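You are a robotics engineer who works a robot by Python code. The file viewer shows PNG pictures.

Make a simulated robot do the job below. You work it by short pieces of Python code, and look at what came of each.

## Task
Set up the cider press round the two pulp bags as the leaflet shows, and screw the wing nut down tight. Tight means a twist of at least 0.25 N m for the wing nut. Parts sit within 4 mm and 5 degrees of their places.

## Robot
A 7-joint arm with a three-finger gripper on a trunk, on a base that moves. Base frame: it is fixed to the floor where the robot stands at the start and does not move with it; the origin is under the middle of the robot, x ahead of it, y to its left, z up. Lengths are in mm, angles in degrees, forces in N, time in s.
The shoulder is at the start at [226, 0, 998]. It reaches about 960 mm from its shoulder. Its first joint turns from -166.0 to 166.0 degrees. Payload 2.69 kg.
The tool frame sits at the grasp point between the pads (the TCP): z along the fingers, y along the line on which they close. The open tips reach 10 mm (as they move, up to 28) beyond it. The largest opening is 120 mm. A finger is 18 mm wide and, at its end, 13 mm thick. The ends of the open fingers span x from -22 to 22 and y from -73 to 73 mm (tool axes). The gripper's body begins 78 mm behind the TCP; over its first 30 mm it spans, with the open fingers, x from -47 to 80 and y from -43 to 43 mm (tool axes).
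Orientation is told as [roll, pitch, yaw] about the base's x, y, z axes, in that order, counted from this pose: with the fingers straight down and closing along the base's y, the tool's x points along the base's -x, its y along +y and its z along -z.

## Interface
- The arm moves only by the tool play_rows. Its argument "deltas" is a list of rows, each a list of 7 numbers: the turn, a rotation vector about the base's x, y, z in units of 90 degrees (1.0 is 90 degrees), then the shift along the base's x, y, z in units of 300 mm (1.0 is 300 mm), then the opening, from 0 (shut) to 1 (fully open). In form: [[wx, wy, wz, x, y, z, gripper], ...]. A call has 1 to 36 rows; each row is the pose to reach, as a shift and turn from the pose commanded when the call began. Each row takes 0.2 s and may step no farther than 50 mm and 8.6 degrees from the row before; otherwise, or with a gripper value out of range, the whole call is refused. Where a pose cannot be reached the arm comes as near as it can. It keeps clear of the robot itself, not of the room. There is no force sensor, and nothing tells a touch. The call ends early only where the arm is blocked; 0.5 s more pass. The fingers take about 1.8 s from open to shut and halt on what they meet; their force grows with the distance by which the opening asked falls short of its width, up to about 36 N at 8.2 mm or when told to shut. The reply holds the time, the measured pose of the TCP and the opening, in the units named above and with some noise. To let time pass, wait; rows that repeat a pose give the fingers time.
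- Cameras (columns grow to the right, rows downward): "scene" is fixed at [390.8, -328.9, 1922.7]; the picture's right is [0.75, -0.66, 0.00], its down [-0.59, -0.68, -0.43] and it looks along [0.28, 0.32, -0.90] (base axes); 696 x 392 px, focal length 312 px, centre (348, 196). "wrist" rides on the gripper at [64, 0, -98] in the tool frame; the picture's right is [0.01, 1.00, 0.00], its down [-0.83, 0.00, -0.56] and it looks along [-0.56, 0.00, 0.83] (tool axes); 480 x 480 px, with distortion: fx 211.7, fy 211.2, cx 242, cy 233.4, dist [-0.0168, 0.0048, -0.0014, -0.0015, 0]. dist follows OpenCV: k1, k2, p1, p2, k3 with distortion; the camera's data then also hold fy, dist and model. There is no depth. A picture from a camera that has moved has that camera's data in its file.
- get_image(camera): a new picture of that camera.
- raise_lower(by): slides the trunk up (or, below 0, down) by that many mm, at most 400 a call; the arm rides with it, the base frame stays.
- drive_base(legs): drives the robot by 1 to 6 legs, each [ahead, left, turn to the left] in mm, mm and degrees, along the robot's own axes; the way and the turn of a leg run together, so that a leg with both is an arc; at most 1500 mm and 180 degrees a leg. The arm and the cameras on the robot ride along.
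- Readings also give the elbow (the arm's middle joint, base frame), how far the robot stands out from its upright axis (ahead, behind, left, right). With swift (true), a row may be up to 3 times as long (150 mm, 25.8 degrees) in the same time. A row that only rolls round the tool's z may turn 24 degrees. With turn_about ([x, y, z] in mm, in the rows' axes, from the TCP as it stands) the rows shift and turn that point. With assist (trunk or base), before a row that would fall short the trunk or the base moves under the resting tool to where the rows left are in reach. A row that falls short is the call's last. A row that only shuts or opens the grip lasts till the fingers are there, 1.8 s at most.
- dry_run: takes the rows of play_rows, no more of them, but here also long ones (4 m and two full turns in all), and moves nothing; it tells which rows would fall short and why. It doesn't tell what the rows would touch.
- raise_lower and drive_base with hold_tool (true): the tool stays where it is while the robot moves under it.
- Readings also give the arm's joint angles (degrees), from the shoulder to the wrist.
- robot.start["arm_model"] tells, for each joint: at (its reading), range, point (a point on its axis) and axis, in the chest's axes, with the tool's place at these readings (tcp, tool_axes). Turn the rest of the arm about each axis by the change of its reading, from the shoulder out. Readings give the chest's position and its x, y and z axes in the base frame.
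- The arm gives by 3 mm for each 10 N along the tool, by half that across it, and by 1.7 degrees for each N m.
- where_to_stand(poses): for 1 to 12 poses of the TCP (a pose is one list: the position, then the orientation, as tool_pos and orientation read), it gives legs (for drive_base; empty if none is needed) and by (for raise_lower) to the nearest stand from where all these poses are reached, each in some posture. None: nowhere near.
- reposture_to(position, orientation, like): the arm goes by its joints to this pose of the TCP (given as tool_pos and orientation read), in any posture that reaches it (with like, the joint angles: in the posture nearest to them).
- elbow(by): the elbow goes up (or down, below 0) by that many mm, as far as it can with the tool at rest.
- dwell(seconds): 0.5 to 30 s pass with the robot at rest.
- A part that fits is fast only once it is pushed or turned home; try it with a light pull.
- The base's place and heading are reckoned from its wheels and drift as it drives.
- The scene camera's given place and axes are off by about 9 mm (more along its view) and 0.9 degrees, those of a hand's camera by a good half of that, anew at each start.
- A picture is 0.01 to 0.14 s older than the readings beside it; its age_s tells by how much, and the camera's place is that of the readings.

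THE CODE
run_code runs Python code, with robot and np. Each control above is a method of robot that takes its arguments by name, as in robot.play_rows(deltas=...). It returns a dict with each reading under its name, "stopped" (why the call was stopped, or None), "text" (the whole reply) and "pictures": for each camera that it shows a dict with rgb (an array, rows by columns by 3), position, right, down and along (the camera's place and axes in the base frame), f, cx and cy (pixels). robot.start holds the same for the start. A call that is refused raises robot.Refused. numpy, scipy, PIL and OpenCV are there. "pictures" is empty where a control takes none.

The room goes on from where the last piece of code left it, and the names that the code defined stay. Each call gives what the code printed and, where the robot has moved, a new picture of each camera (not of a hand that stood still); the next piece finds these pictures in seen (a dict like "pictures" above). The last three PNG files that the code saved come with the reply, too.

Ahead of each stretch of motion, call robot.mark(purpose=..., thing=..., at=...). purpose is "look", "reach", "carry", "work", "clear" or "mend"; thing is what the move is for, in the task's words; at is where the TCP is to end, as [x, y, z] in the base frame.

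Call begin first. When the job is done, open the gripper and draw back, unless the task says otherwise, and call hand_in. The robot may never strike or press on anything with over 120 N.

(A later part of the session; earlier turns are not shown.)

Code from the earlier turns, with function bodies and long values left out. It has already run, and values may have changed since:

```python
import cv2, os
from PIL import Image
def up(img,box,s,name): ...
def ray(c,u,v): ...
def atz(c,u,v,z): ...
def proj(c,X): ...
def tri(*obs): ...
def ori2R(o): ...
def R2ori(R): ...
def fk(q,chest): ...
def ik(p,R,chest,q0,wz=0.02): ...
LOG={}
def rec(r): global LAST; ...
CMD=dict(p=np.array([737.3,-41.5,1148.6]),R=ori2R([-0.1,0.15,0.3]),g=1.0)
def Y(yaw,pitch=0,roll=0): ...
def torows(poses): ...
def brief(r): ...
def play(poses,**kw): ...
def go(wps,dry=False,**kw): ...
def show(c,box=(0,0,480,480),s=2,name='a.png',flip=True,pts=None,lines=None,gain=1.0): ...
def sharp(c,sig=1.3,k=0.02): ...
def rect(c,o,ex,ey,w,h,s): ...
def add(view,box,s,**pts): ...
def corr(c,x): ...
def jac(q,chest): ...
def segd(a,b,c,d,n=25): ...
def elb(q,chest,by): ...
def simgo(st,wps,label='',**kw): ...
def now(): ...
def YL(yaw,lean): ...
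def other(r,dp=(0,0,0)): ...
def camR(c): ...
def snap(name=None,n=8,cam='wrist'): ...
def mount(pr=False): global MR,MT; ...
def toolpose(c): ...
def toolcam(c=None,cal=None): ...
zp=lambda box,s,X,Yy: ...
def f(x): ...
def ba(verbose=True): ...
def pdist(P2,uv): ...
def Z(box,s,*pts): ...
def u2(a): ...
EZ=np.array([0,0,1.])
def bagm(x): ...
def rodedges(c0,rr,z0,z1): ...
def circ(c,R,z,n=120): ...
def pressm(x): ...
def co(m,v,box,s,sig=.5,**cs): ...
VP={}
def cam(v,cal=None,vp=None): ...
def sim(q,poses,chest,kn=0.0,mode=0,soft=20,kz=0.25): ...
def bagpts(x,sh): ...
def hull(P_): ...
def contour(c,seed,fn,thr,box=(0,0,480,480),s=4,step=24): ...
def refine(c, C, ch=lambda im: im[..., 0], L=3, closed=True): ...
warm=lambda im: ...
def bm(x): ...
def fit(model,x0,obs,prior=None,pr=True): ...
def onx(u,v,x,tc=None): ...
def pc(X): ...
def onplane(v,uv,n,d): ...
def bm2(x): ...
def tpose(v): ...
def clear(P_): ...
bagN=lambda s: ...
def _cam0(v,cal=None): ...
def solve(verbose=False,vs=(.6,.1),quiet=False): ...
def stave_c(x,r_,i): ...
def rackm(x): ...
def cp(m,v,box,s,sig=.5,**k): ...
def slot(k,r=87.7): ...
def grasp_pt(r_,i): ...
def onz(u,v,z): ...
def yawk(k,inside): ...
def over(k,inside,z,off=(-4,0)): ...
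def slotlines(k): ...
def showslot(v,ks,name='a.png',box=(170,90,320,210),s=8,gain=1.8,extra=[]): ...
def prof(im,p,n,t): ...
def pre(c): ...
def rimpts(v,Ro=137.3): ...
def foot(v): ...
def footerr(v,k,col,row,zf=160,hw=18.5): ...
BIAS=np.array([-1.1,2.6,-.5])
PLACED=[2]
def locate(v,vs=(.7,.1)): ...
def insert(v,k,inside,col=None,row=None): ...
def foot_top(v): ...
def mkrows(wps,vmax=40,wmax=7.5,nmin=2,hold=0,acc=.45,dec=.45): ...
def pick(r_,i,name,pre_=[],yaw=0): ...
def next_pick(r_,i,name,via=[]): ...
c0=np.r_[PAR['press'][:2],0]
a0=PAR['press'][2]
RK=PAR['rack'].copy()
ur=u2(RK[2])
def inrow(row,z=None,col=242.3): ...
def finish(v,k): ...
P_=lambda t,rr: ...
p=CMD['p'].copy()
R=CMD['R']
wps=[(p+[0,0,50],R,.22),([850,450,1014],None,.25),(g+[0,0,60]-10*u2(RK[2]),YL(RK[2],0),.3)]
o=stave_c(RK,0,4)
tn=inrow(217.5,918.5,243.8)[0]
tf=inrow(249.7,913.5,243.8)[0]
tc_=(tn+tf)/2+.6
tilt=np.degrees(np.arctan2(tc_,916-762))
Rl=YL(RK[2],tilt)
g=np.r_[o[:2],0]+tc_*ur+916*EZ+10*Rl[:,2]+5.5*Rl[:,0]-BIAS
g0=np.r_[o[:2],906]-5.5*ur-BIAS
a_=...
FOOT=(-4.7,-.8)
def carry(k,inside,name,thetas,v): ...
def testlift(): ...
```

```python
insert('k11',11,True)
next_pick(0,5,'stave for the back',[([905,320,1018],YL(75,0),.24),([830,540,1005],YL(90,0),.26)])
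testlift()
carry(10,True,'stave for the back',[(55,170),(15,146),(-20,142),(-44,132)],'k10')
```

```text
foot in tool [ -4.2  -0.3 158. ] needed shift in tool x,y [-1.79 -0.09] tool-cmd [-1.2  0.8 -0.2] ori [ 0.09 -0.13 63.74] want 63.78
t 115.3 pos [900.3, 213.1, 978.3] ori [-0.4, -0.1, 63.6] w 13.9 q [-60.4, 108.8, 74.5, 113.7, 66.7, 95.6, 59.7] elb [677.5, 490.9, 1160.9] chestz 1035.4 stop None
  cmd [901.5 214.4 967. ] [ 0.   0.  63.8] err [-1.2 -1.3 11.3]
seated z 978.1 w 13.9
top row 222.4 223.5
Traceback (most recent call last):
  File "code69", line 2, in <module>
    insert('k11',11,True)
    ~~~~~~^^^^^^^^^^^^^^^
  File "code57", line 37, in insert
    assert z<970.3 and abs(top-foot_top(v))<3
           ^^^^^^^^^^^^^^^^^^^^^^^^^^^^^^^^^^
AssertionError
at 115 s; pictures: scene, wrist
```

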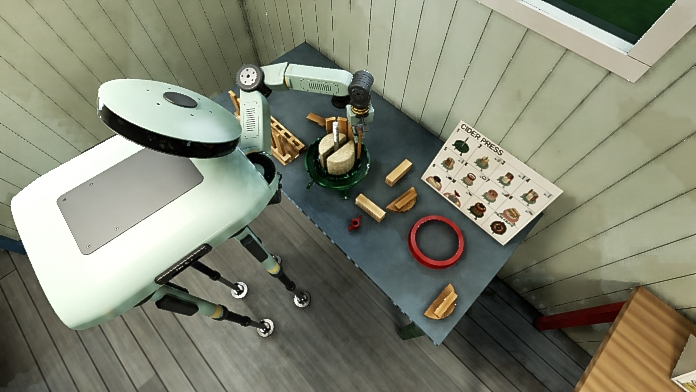

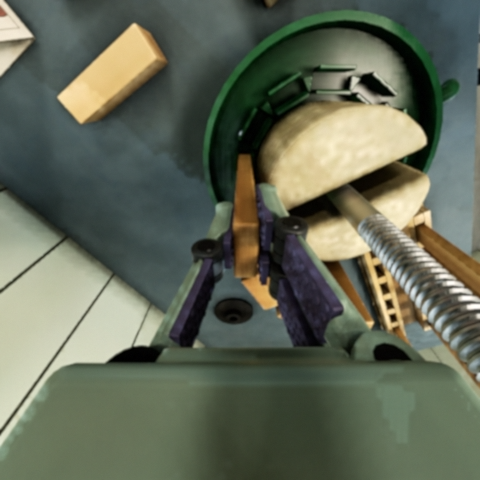

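```python
snap('k11d',10);locate('k11d');fc=foot('k11d');print(fc);footerr('k11d',11,fc[0],fc[1],158)
for v,k in(('k2d',2),('k1d',1),('k0d',0)):
    locate(v);fc=foot(v);print(v,np.round(fc,1));footerr(v,k,fc[0],fc[1],158)
def wedge(k): # top of the wedge between sockets k and k+1
    u=u2(a0+30*k);t=u2(a0+30*k+90);u1=u2(a0+30*k+30);t1=u2(a0+30*k+120)
    return np.array([c0+94.5*u+20.2*t,c0+94.5*u1-20.2*t1,c0+78.5*u+20.4*t,c0+94.5*u+20.2*t])+822*EZ
showslot('k11d',[10,11],'a.png',(215,90,295,180),11,gain=2,extra=[wedge(9),wedge(10)])
showslot('k11d',[],'b.png',(215,90,295,180),11,gain=2)
```

```text
locate 60 [ 0.96  0.74 -0.31 -0.07  0.11  0.05] med 0.12
(np.float64(243.99999999999997), np.float64(153.19999999999996), np.float64(13.0))
foot in tool [ -6.8   0.9 158. ] needed shift in tool x,y [ 1.9  -0.05] tool-cmd [-1.8  0.1 11.7] ori [-0.41 -0.19 63.66] want 63.78
locate 52 [ 0.23 -0.37 -0.45  0.05  0.03 -0.01] med 0.16
k2d [241.6 156.6  13.5]
foot in tool [-10.8  -1.8 158. ] needed shift in tool x,y [6.38 0.24] tool-cmd [-1.2  3.3  1. ] ori [-1.6000e-01  5.0000e-02  1.5398e+02] want 153.78
locate 56 [ 0.74  0.31 -0.87  0.    0.05  0.  ] med 0.3
k1d [242.9 157.   14.4]
foot in tool [-11.2  -0.3 158. ] needed shift in tool x,y [ 5.87 -0.19] tool-cmd [-0.9  2.8 -0.7] ori [-4.000e-02  1.200e-01  1.236e+02] want 123.78
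locate 65 [ 0.5  -0.17 -1.21  0.02  0.05 -0.01] med 0.24
k0d [243.7 153.8  13.8]
foot in tool [ -7.6   0.6 158. ] needed shift in tool x,y [2.22 0.02] tool-cmd [-1.   2.7  0.2] ori [9.000e-02 3.100e-01 9.395e+01] want 93.78
at 115 s; pictures: a.png, b.png
```

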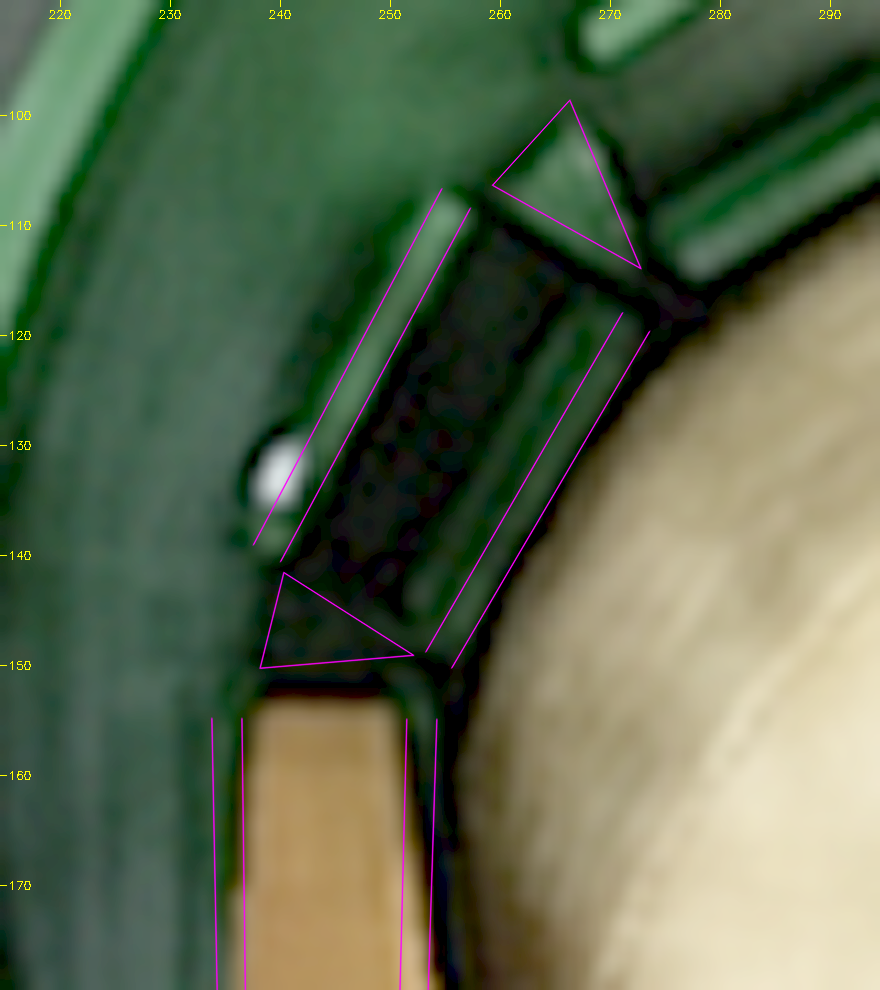

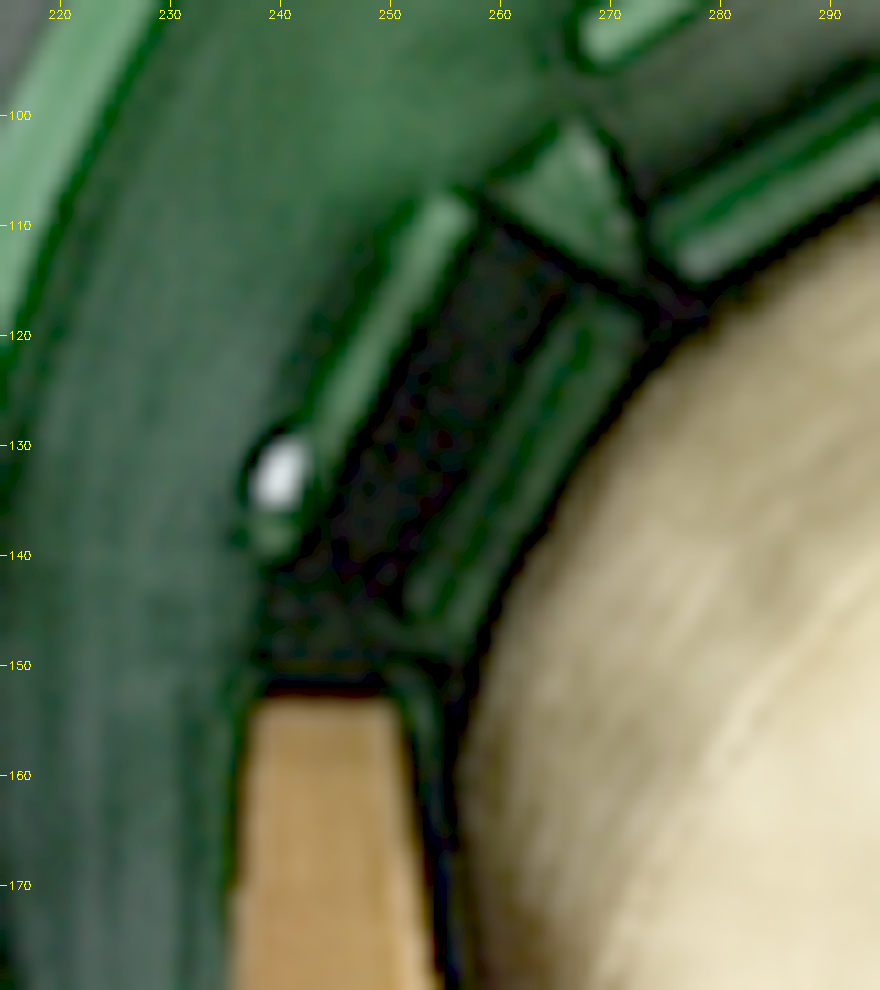

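```python
snap('k11e',30);VP['k11e']=VP['k11d']
def tile(v,box=(228,132,268,168),s=14,g=2.6):
    im=LOG[v]['rgb'][box[1]:box[3],box[0]:box[2]].astype(np.float32);im=np.clip(cv2.resize(im,None,fx=s,fy=s,interpolation=cv2.INTER_CUBIC),0,255)
    return (255*np.clip(im/160,0,1)**(1/g)).astype(np.uint8)
Image.fromarray(np.vstack([np.hstack([tile(v) for v in('k11','k11e','k0')]),np.hstack([tile(v) for v in('k0d','k1d','k2d')])])).save('a.png')
for v in('k11','k11e','k0','k0d'):
    print(v,[tuple(int(x) for x in LOG[v]['rgb'][r_,241:247].mean(0)[:2]) for r_ in range(143,158)])
for v,k in(('k11',10),('k11e',10),('k0',11),('k0d',11),('k1',0),('k2',1)): print(v,proj(cam(v),wedge(k)[:3]).round(1).tolist())
```

```text
k11 [(3, 8), (3, 10), (3, 10), (3, 9), (2, 7), (1, 3), (2, 1), (14, 6), (48, 32), (86, 61), (111, 79), (120, 85), (123, 86), (125, 88), (128, 89)]
k11e [(1, 3), (1, 3), (2, 4), (2, 4), (2, 5), (2, 5), (2, 4), (2, 3), (2, 1), (5, 1), (23, 13), (54, 36), (80, 56), (92, 65), (97, 67)]
k0 [(5, 18), (9, 25), (12, 32), (14, 36), (14, 36), (13, 33), (8, 22), (2, 8), (10, 5), (41, 25), (75, 51), (98, 67), (107, 72), (109, 73), (111, 74)]
k0d [(1, 4), (1, 6), (2, 10), (5, 18), (9, 25), (12, 30), (13, 34), (14, 35), (14, 34), (13, 28), (12, 20), (16, 15), (29, 19), (42, 27), (52, 34)]
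k11 [[239.3, 139.2], [237.3, 147.3], [250.3, 146.2]]
k11e [[240.3, 141.6], [238.2, 150.3], [252.1, 149.1]]
k0 [[238.4, 140.8], [236.4, 148.9], [249.4, 147.8]]
k0d [[240.2, 143.8], [237.9, 152.8], [252.4, 151.6]]
k1 [[238.1, 138.1], [236.1, 146.3], [249.2, 145.2]]
k2 [[239.4, 136.0], [237.5, 144.2], [250.4, 143.0]]
at 115 s; pictures: a.png
```

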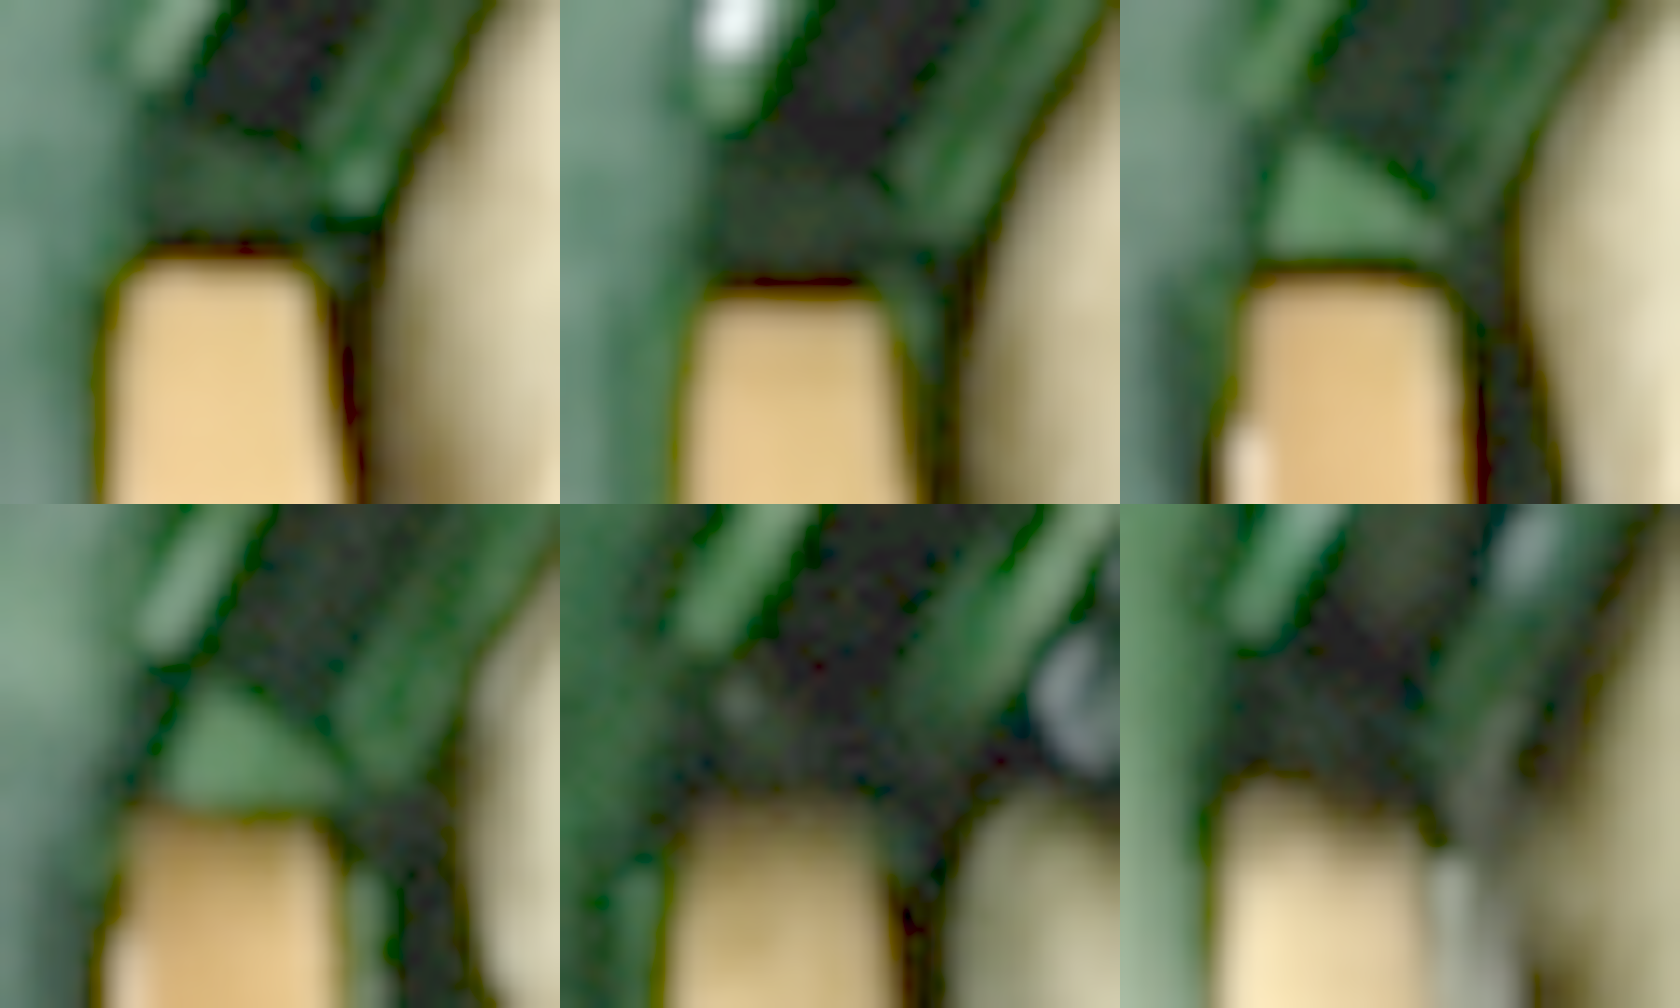

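```python
robot.mark(purpose='mend',thing='stave caught on the socket edge',at=[900,213,967])
R=CMD['R'];p=CMD['p'].copy()
play([(p+[0,0,11],R,0),(p+[0,0,15]+1.5*R[:,0],R,0),(p+[0,0,15]+2.5*R[:,0],R,0)])
snap('k11f',16);locate('k11f');fc=foot('k11f');print(fc,foot_top('k11f'));footerr('k11f',11,fc[0],fc[1],158)
showslot('k11f',[10,11],'a.png',(215,100,295,170),10,gain=2.2,extra=[wedge(9),wedge(10)])
```

```text
t 116.0 pos [899.6, 213.8, 982.1] ori [-0.1, -0.2, 63.7] w 13.9 q [-60.4, 109.3, 73.9, 113.3, 66.0, 96.3, 59.7] elb [675.0, 495.5, 1165.5] chestz 1035.0 stop None
  cmd [900.4 212.1 982. ] [ 0.   0.  63.8] err [-0.8  1.7  0.1]
locate 60 [ 0.71  1.39  0.3  -0.12  0.05  0.05] med 0.12
(np.float64(243.17499999999998), np.float64(152.89999999999998), np.float64(13.75)) 222.5
foot in tool [ -6.5  -0.  158. ] needed shift in tool x,y [ 2.35 -0.59] tool-cmd [-0.9  3.2  0.9] ori [-6.000e-02 -2.500e-01  6.379e+01] want 63.78
at 116 s; pictures: scene, wrist, a.png
```

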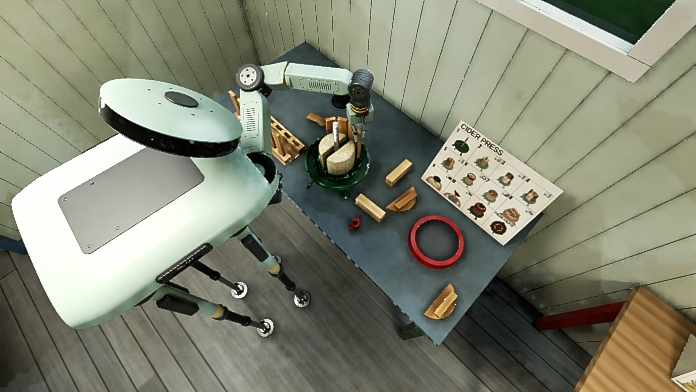

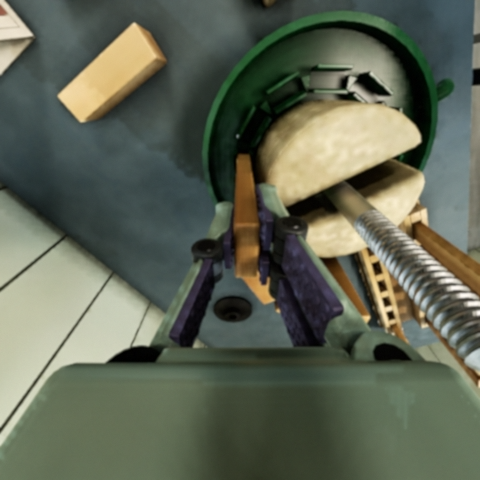

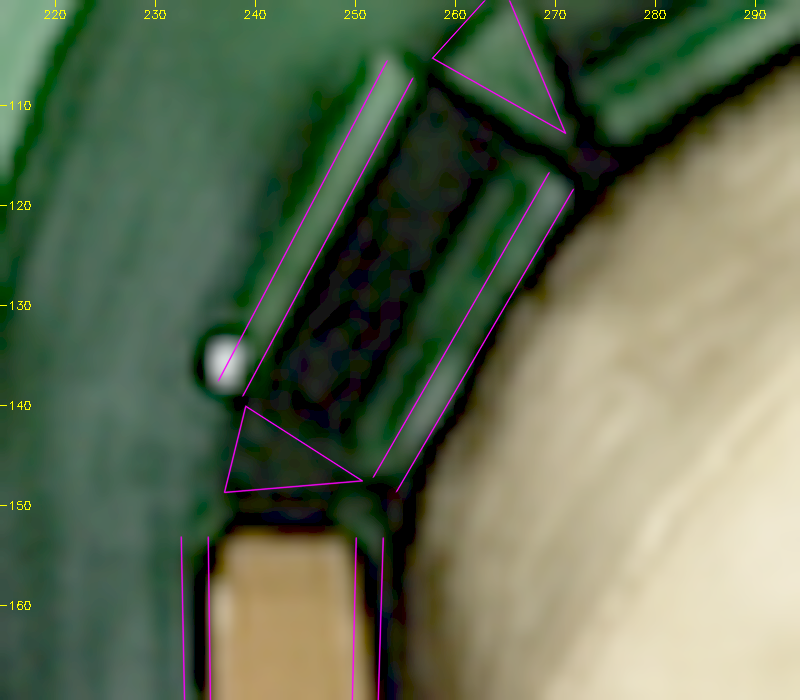

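```python
BIAS=np.array([-1.1,2.4,-.5])
def insert(v,k,inside,col=None,row=None,trust=.55,zf=158):
    fc=foot(v);e,p=footerr(v,k,col or fc[0],row or fc[1],zf)
    b=p-LOG[v]['cp'];e=e+(1-trust)*(b-BIAS)*[1,1,0]
    h=CMD['p']+e;R=CMD['R'];X=R[:,0];zw=821.5+zf+.5;h[2]=0   # commanded height at which the foot meets the wedges
    seq=[(19,0),(15,-.5),(7,-1),(1,-1),(-2,-.6),(-2.8,1.8),(-4.5,1.8),(-9,0),(-12.7,0)]
    r=play([(h+(zw+dz)*EZ+dx*X,R,0) for dz,dx in seq if zw+dz<CMD['p'][2]+.5])
    c=snap(v+'d',4);z=(toolpose(v+'d')[0][2]+r['tool_pos'][2])/2;print('seated z',round(z,1),'w',r['width'],'top row',foot_top(v+'d'),foot_top(v))
    assert z<zf+812.3
    PLACED.append(k)
insert('k11f',11,True)
```

```text
foot in tool [ -6.5  -0.  158. ] needed shift in tool x,y [ 2.35 -0.59] tool-cmd [-0.9  3.2  0.9] ori [-6.000e-02 -2.500e-01  6.379e+01] want 63.78
t 117.5 pos [898.9, 212.0, 965.6] ori [0.0, -0.1, 63.7] w 13.9 q [-60.2, 108.3, 75.5, 114.5, 67.3, 95.0, 59.0] elb [680.1, 494.7, 1158.3] chestz 1035.2 stop None
  cmd [899.9 210.1 967.3] [ 0.   0.  63.8] err [-1.   1.9 -1.7]
seated z 966.6 w 13.9 top row 222.5 222.5
at 118 s; pictures: scene, wrist
```

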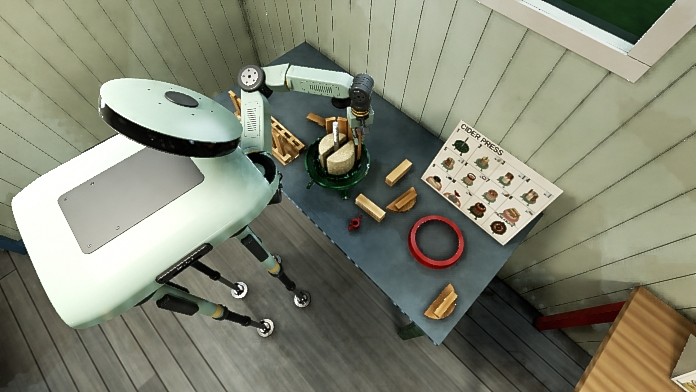

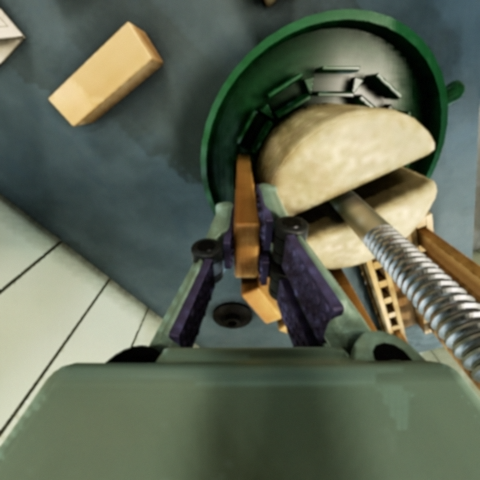

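```python
next_pick(0,5,'stave for the back',[([905,320,1018],YL(75,0),.24),([830,540,1005],YL(90,0),.26)])
testlift()
carry(10,True,'stave for the back',[(55,170),(15,146),(-20,142),(-44,132)],'k10')
```

```text
t 118.3 pos [898.9, 212.0, 965.7] ori [0.0, -0.1, 63.7] w 25.1 q [-60.2, 108.3, 75.4, 114.5, 67.3, 95.1, 59.0] elb [680.1, 494.7, 1158.3] chestz 1035.2 stop None
  cmd [899.9 210.1 967.3] [ 0.   0.  63.8] err [-1.   1.9 -1.6]
to pick 20 rows q [-102.   96.   82.   74.   86.  100.  113.] elb [ 440.  572. 1080.] minclear 64 minelbz 1080 short 0.0 margin [61. 13. 65. 34. 78.  9. 58.]
t 123.7 pos [737.0, 764.9, 905.7] ori [0.0, -0.1, 93.8] w 14.1 q [-102.6, 99.5, 86.0, 74.9, 81.9, 96.3, 113.5] elb [436.1, 569.7, 1098.1] chestz 1033.9 stop None
  cmd [739.1 765.7 906.6] [ 0.   0.  93.9] err [-2.1 -0.8 -0.9]
t 124.6 pos [738.9, 765.6, 917.4] ori [-0.1, -0.1, 93.8] w 14.1 q [-102.3, 100.4, 85.3, 73.8, 81.3, 97.2, 114.0] elb [440.5, 569.4, 1103.0] chestz 1033.9 stop None
  cmd [739.1 765.7 918.6] [ 0.   0.  93.9] err [-0.2 -0.1 -1.2]
carry 30 rows q [-60. 113.  71. 117.  61.  96.  84.] elb [ 675.  482. 1184.] minclear 78 minelbz 1105 short 0.0 margin [62. 10. 62. 30. 83. 11. 56.]
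t 131.1 pos [868.3, 183.5, 1000.2] ori [0.0, 0.0, 33.6] w 14.1 q [-59.0, 110.4, 69.7, 117.3, 62.5, 97.5, 82.9] elb [679.0, 485.9, 1172.9] chestz 1036.6 stop None
  cmd [ 869.1  180.8 1000.5] [ 0.   0.  33.8] err [-0.8  2.7 -0.3]
locate 43 [ 0.03  0.57  1.17 -0.1  -0.04  0.01] med 0.12
foot px [242.45 151.65  13.3 ] top 227.3
foot in tool [ -5.1  -0.9 158. ] needed shift in tool x,y [ 0.27 -1.53] tool-cmd [-1.9  3.  -0. ] ori [ 0.24 -0.08 33.68] want 33.78
at 131 s; pictures: scene, wrist, a.png
```

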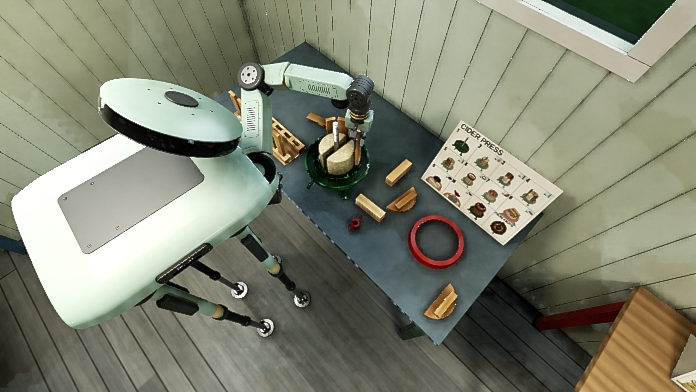

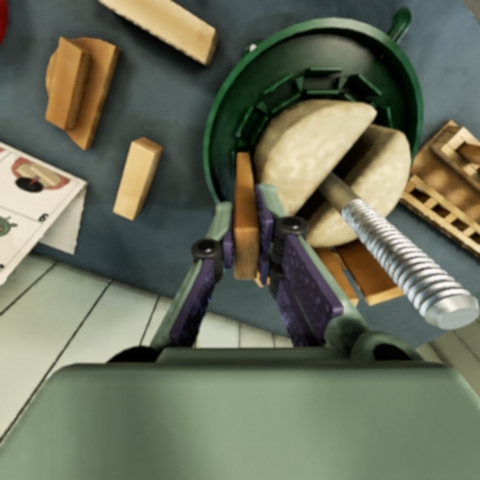

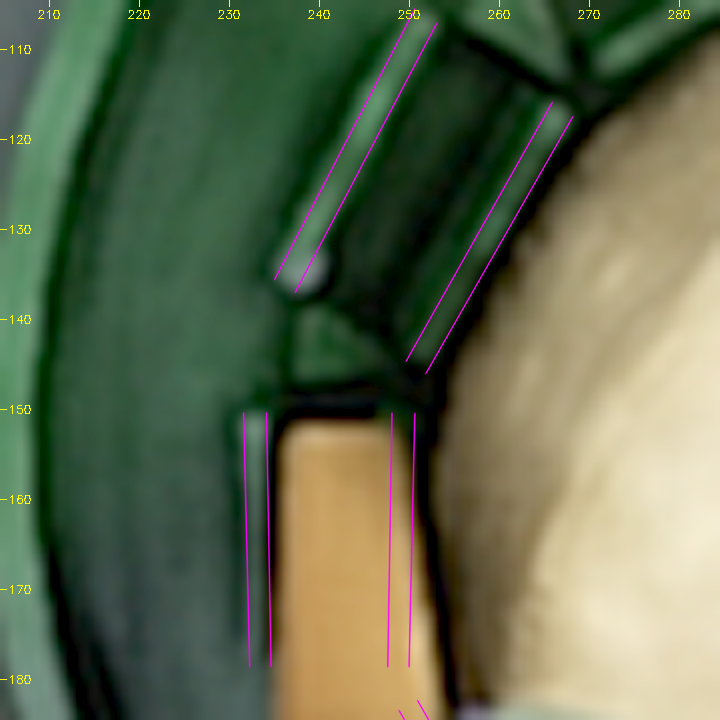

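```python
insert('k10',10,True)
show(sharp(cam('k1'),1,.02),(145,172,195,272),8,'a.png',flip=False)
show(sharp(cam('m3'),1,.02),(45,0,145,120),8,'b.png',flip=False)
```

```text
foot in tool [ -5.1  -0.9 158. ] needed shift in tool x,y [ 0.27 -1.53] tool-cmd [-1.9  3.  -0. ] ori [ 0.24 -0.08 33.68] want 33.78
t 133.2 pos [866.7, 179.6, 976.4] ori [-0.2, -0.4, 33.7] w 14.1 q [-58.7, 108.8, 72.1, 119.5, 65.1, 95.2, 81.8] elb [684.2, 489.8, 1164.3] chestz 1037.2 stop None
  cmd [869.4 179.6 967.3] [ 0.   0.  33.8] err [-2.7 -0.   9.1]
seated z 977.1 w 14.1 top row 225.7 227.3
Traceback (most recent call last):
  File "code75", line 2, in <module>
    insert('k10',10,True)
    ~~~~~~^^^^^^^^^^^^^^^
  File "code73", line 10, in insert
    assert z<zf+812.3
           ^^^^^^^^^^
AssertionError
at 133 s; pictures: scene, wrist
```

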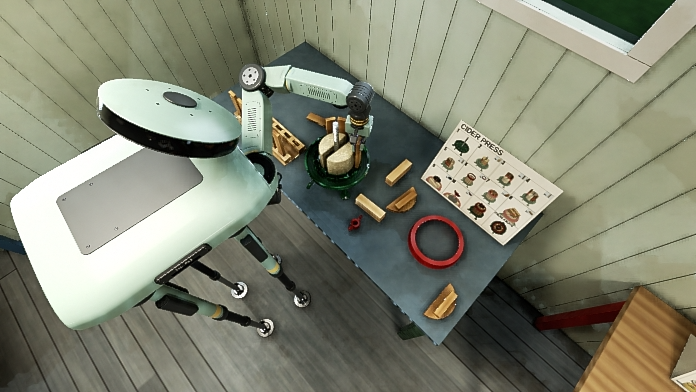

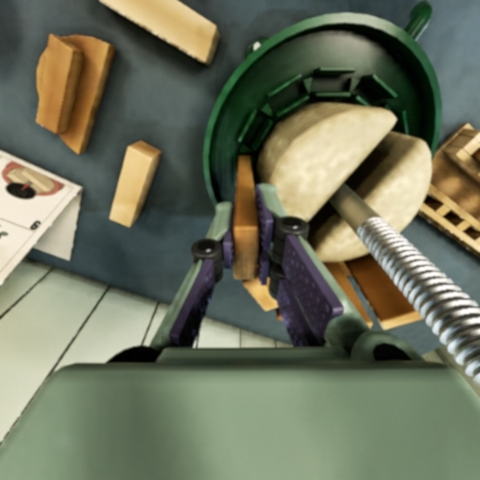

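```python
snap('k10d',12);locate('k10d');fc=foot('k10d');print(fc);e,p=footerr('k10d',10,fc[0],fc[1],157.3,19.5)
print('wedge px',proj(cam('k10d'),wedge(9)[:3]).round(1).tolist())
print([tuple(int(x) for x in LOG['k10d']['rgb'][r_,241:247].mean(0)[:2]) for r_ in range(143,158)])
showslot('k10d',[9,10],'a.png',(215,70,325,170),10,gain=2.2,extra=[wedge(7),wedge(8),wedge(9)])
show(sharp(cam('k1'),1,.02),(145,172,195,272),8,'b.png',flip=False)
show(sharp(cam('m3'),1,.02),(45,0,145,120),8,'c.png',flip=False)
```

```text
locate 42 [ 0.26  0.25 -0.15 -0.01  0.02  0.01] med 0.08
(np.float64(243.87499999999997), np.float64(154.04999999999995), np.float64(12.75))
foot in tool [ -8.6   0.8 157.3] needed shift in tool x,y [ 1.88 -0.04] tool-cmd [-3.4  1.1 10.8] ori [-0.25 -0.36 33.63] want 33.78
wedge px [[240.2, 143.4], [238.0, 152.0], [252.0, 150.8]]
[(2, 11), (4, 14), (7, 19), (10, 24), (10, 28), (10, 29), (10, 30), (11, 30), (10, 27), (5, 16), (3, 5), (18, 13), (44, 31), (67, 48), (82, 58)]
at 133 s; pictures: a.png, b.png, c.png
```

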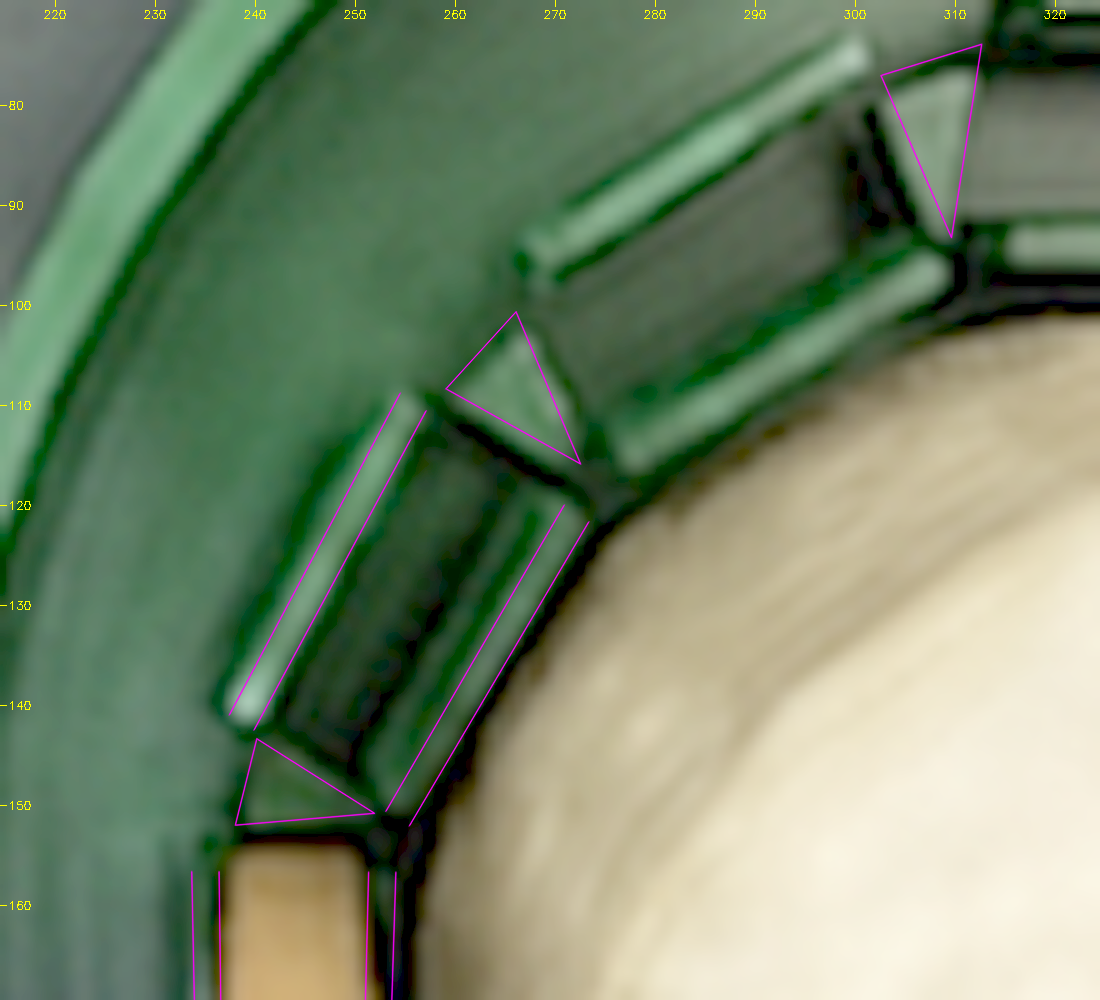

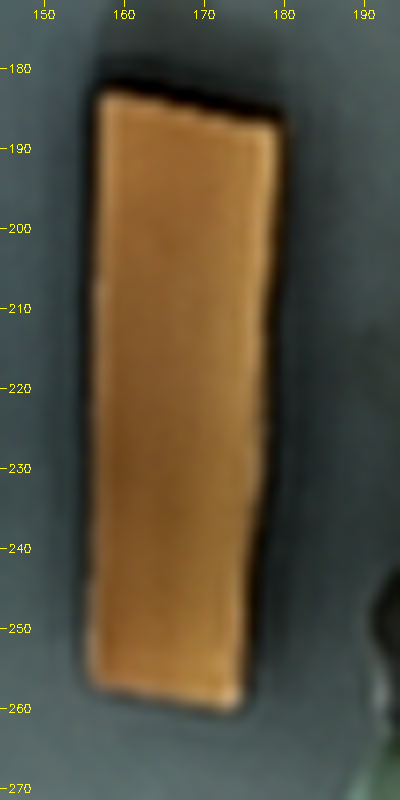

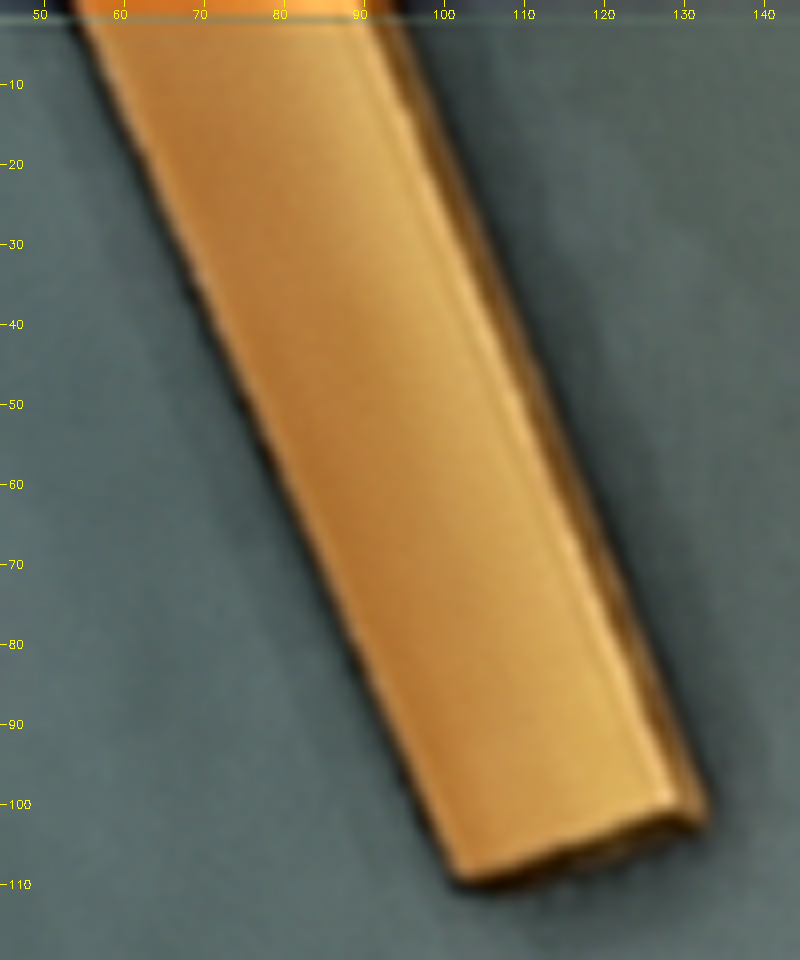

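```python
def sweep(h,R,zf,X=None,top=99):
    X=R[:,0] if X is None else X;h=np.r_[h[:2],0];zw=821+zf+.5
    seq=[(19,0),(15,0),(7,-.4),(1,-.8),(-2,-.4),(-3,2.2),(-4,2.4),(-8.5,.4),(-12,0)]
    return [(h+(zw+dz)*EZ+dx*X,R,0) for dz,dx in seq if dz<top]
def insert(v,k,inside,col=None,row=None,trust=.55,zf=157.5):
    fc=foot(v);e,p=footerr(v,k,col or fc[0],row or fc[1],zf,19.5)
    b=p-LOG[v]['cp'];e=e+(1-trust)*(b-BIAS)*[1,1,0]
    r=play(sweep(CMD['p']+e,CMD['R'],zf))
    check(v,k,r,zf)
def check(v,k,r,zf):
    c=snap(v+'d',4);z=(toolpose(v+'d')[0][2]+r['tool_pos'][2])/2;print('seated z',round(z,1),'w',r['width'],'top row',foot_top(v+'d'),foot_top(v))
    assert z<zf+812.8
    PLACED.append(k)
FOOT=(-5.7,-.8)
R=CMD['R'];p=CMD['p'].copy();h,_=over(10,True,0,(-8.3,-.6));print('shift',(R.T@(h-p))[:2])
robot.mark(purpose='mend',thing='stave caught on the socket edge',at=[866,179,967])
r=play([(p+[0,0,10],R,0),(np.r_[h[:2],982]+1.0*R[:,0],R,0),(np.r_[h[:2],982]+.5*R[:,0],R,0)]+sweep(h,R,157.3,top=3))
check('k10',10,r,157.3)
```

```text
shift [3.18368855 0.89272676]
t 135.3 pos [865.1, 179.1, 967.7] ori [-0.1, 0.0, 33.7] w 14.1 q [-58.9, 108.1, 73.0, 120.4, 65.8, 94.6, 81.4] elb [684.7, 490.6, 1154.6] chestz 1034.9 stop None
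  cmd [866.2 178.6 966.8] [ 0.   0.  33.8] err [-1.1  0.5  0.9]
seated z 967.1 w 14.1 top row 225.6 227.3
at 135 s; pictures: scene, wrist
```

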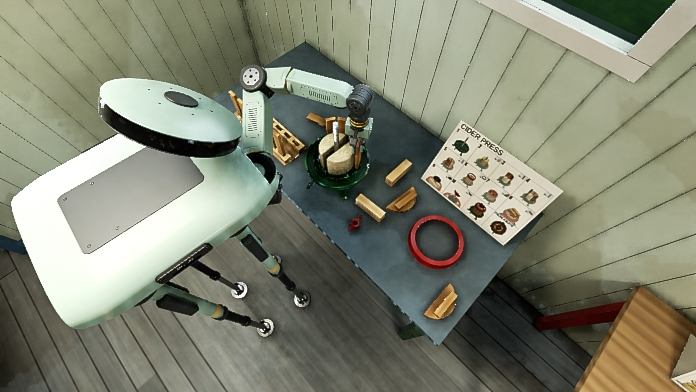

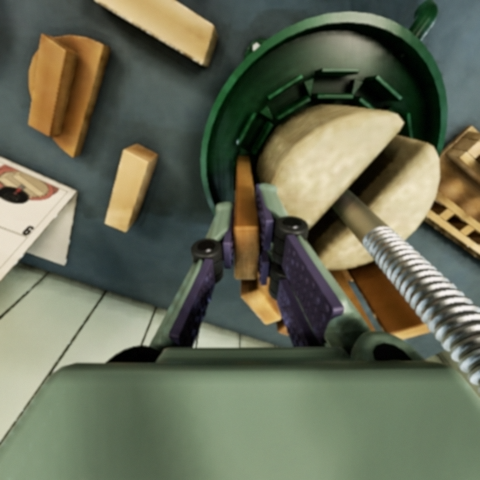

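```python
def boxm(x):
    cx,cy,a,L,W,zt,H=x;c=np.array([cx,cy,0]);u=u2(a);n=u2(a+90);M={}
    for e,se in(('n',-1),('f',1)):
        for s,ss in(('r',-1),('l',1)):
            M['t'+e+s]=c+se*L/2*u+ss*W/2*n+zt*EZ;M['b'+e+s]=M['t'+e+s]-H*EZ
    for h_ in 'tb':
        for s in 'rl': M[h_+s]=np.linspace(M[h_+'n'+s],M[h_+'f'+s],8)
        for e in 'nf': M[h_+e]=np.linspace(M[h_+e+'r'],M[h_+e+'l'],4)
    return M
def boxlines(x): M=boxm(x);return [M[k] for k in('tr','tl','tn','tf','br','bl','bn','bf')]
k1b=((145,172),8);m3b=((45,0),8)
LS=fit(boxm,[938,504,111,168,38,753,13],[('k1','tnr',Z(*k1b,(100,93))),('k1','tnl',Z(*k1b,(283,124))),('k1','tfr',Z(*k1b,(88,687))),('k1','tfl',Z(*k1b,(243,711))),
  ('m3','tr',Z(*m3b,(95,50),(270,460),(440,850))),('m3','tl',Z(*m3b,(380,45),(520,400),(668,780))),('m3','bl',Z(*m3b,(420,45),(565,430),(700,795))),('m3','tf',Z(*m3b,(480,876),(660,815)))],prior=[20,20,10,2,3,10,1])
show(sharp(cam('m1'),1,.02),(45,0,165,125),6,'a.png',flip=False,lines=boxlines(LS))
show(sharp(cam('m4'),1,.02),(50,0,135,60),8,'b.png',flip=False,lines=boxlines(LS))
```

```text
fit [939.43 503.77 110.3  170.23  38.44 752.59  13.07] sd [0.4 0.5 0.2 1.  0.4 0.8 0.9] rms 0.35 max 1.1
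at 135 s; pictures: a.png, b.png
```

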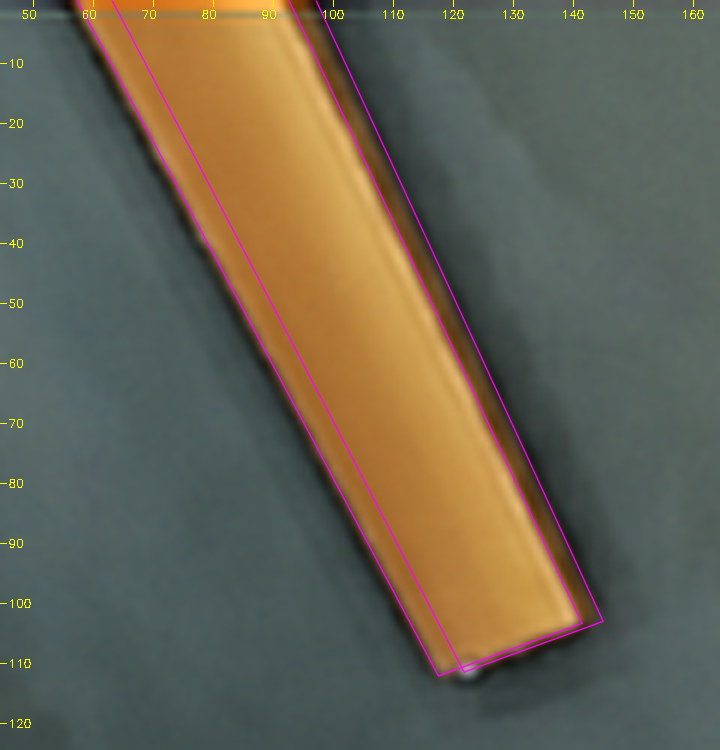

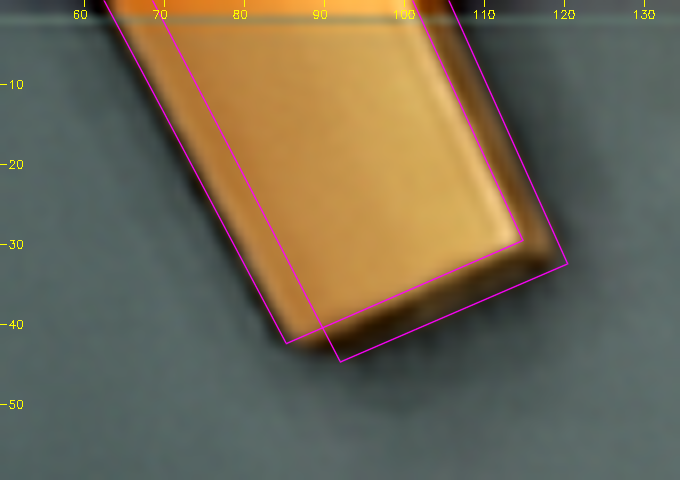

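```python
BIAS=np.array([-1.2,2.1,-.5])
def finish(v,k):
    snap(v,10);locate(v);fc=foot(v);print('foot px',np.round(fc,2),'top',foot_top(v))
    footerr(v,k,fc[0],fc[1],157.5,19.5)
    showslot(v,[(k-1)%12,k,(k+1)%12],'a.png',(205,105,285,185),9,gain=1.6)
next_pick(1,0,'stave for the right side',[([775,165,1018],YL(50,0),.24),([712,290,1010],YL(75,0),.26)])
testlift()
carry(9,True,'stave for the right side',[(150,135),(190,116),(232,116)],'k9')
```

```text
t 135.9 pos [864.7, 179.7, 966.7] ori [-0.1, 0.1, 33.7] w 25.2 q [-58.9, 108.0, 73.1, 120.4, 65.9, 94.6, 81.4] elb [684.8, 488.6, 1158.4] chestz 1034.9 stop None
  cmd [866.2 178.6 966.8] [ 0.   0.  33.8] err [-1.5  1.1 -0.1]
to pick 16 rows q [-118.   91.   70.  136.   75.  103.   66.] elb [ 340.  548. 1052.] minclear 63 minelbz 1052 short 0.0 margin [46.  9. 76.  8. 89.  8. 89.]
t 140.5 pos [681.0, 462.8, 905.9] ori [0.0, -0.1, 93.7] w 13.8 q [-119.4, 95.1, 71.8, 136.1, 73.2, 98.8, 67.9] elb [331.9, 541.8, 1072.4] chestz 1033.1 stop None
  cmd [680.1 461.8 906.6] [ 0.   0.  93.9] err [ 0.9  1.  -0.7]
t 141.4 pos [678.5, 464.3, 917.8] ori [0.0, -0.1, 93.7] w 13.8 q [-119.4, 95.9, 69.8, 135.5, 71.4, 99.6, 67.9] elb [332.4, 542.6, 1080.0] chestz 1033.1 stop None
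  cmd [680.1 461.8 918.6] [ 0.   0.  93.9] err [-1.6  2.5 -0.8]
carry 21 rows q [-61. 110.  65. 124.  59.  97. 107.] elb [ 672.  491. 1172.] minclear 78 minelbz 1085 short 0.0 margin [44.  9. 78.  7. 94. 10. 65.]
t 146.0 pos [823.2, 170.3, 999.8] ori [-0.1, -0.2, 3.7] w 13.8 q [-59.8, 107.9, 64.7, 124.5, 60.9, 99.1, 105.6] elb [678.3, 494.4, 1162.6] chestz 1034.6 stop None
  cmd [ 824.9  168.8 1000.5] [0.  0.  3.8] err [-1.7  1.5 -0.7]
locate 50 [ 1.35  0.27  0.64 -0.06  0.08  0.03] med 0.14
foot px [244.2  148.75  13.6 ] top 223.1
foot in tool [ -2.7   1.1 157.5] needed shift in tool x,y [-2.2  -2.64] tool-cmd [-1.3  2.7 -0.4] ori [ 0.03 -0.31  3.66] want 3.78
at 146 s; pictures: scene, wrist, a.png
```

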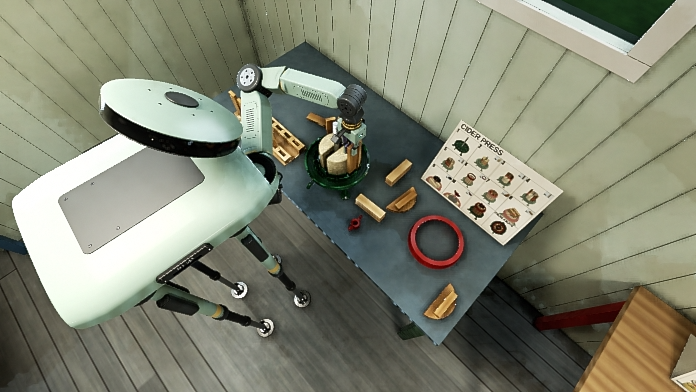

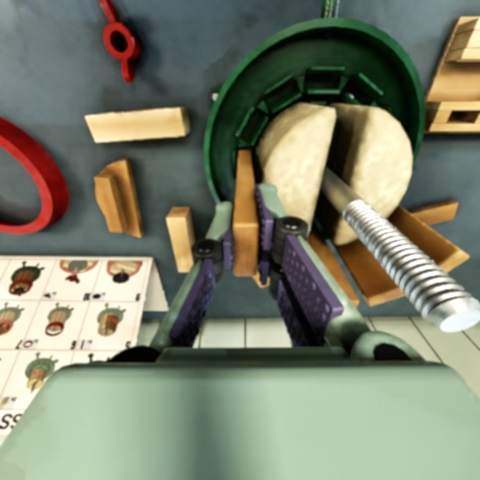

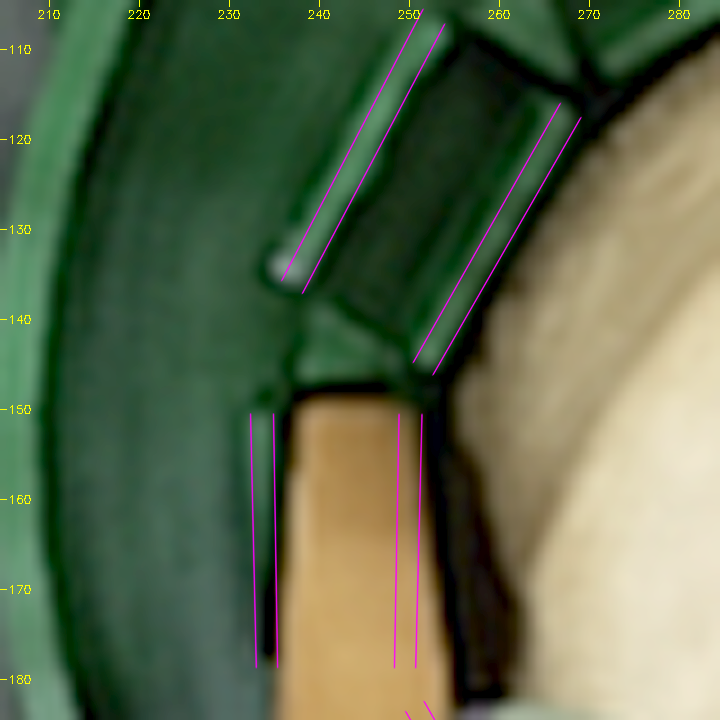

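```python
insert('k9',9,True)
next_pick(1,1,'stave for the right side',[([745,185,1018],YL(25,0),.24),([705,320,1010],YL(62,0),.26)])
testlift()
carry(8,True,'stave for the right side',[(148,140),(192,116)],'k8')
```

```text
foot in tool [ -2.7   1.1 157.5] needed shift in tool x,y [-2.2  -2.64] tool-cmd [-1.3  2.7 -0.4] ori [ 0.03 -0.31  3.66] want 3.78
t 148.3 pos [825.6, 168.4, 967.4] ori [0.0, -0.2, 3.7] w 13.8 q [-59.5, 106.5, 69.0, 126.9, 64.3, 95.9, 105.0] elb [683.8, 495.7, 1150.3] chestz 1034.6 stop None
  cmd [827.2 166.6 967. ] [0.  0.  3.8] err [-1.6  1.8  0.4]
seated z 967.7 w 13.8 top row 223.2 223.1
t 148.8 pos [826.5, 167.3, 966.4] ori [0.0, -0.2, 3.7] w 25.2 q [-59.5, 106.5, 69.1, 126.9, 64.4, 95.9, 105.0] elb [683.4, 495.9, 1148.0] chestz 1034.6 stop None
  cmd [827.2 166.6 967. ] [0.  0.  3.8] err [-0.7  0.7 -0.6]
to pick 18 rows q [-121.   93.   73.  128.   77.  101.   77.] elb [ 324.  541. 1063.] minclear 65 minelbz 1063 short 0.0 margin [43. 11. 74.  8. 87.  9. 66.]
t 153.7 pos [676.1, 521.9, 906.9] ori [-0.2, 0.1, 93.9] w 14.2 q [-119.6, 87.5, 70.7, 128.5, 79.8, 106.4, 76.5] elb [332.6, 544.3, 1030.4] chestz 1037.5 stop None
  cmd [676.  521.5 906.6] [ 0.   0.  93.9] err [0.1 0.4 0.3]
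t 154.8 pos [676.7, 523.8, 917.3] ori [-0.1, 0.1, 93.9] w 14.2 q [-119.7, 89.4, 70.0, 127.8, 78.0, 105.9, 76.8] elb [331.3, 544.1, 1046.7] chestz 1038.5 stop None
  cmd [676.  521.5 918.6] [ 0.   0.  93.9] err [ 0.7  2.3 -1.3]
carry 25 rows q [-65. 107.  61. 132.  57.  99. 133.] elb [ 653.  511. 1162.] minclear 78 minelbz 1055 short 0.0 margin [44. 13. 77.  6. 87.  9. 39.]
t 160.1 pos [780.9, 182.4, 1000.4] ori [0.0, 0.0, -26.3] w 14.2 q [-65.3, 108.1, 60.7, 131.2, 56.9, 98.4, 133.5] elb [652.0, 509.4, 1166.6] chestz 1036.5 stop None
  cmd [ 781.3  180.5 1000.5] [  0.    0.  -26.2] err [-0.4  1.9 -0.1]
locate 64 [ 1.72 -0.48  1.2   0.01  0.04  0.  ] med 0.16
foot px [243.85 150.6   13.2 ] top 224.4
foot in tool [ -4.8   0.7 157.5] needed shift in tool x,y [ 0.03 -3.19] tool-cmd [0.  2.9 0.5] ori [  0.14  -0.07 -26.22] want -26.22
at 160 s; pictures: scene, wrist, a.png
```

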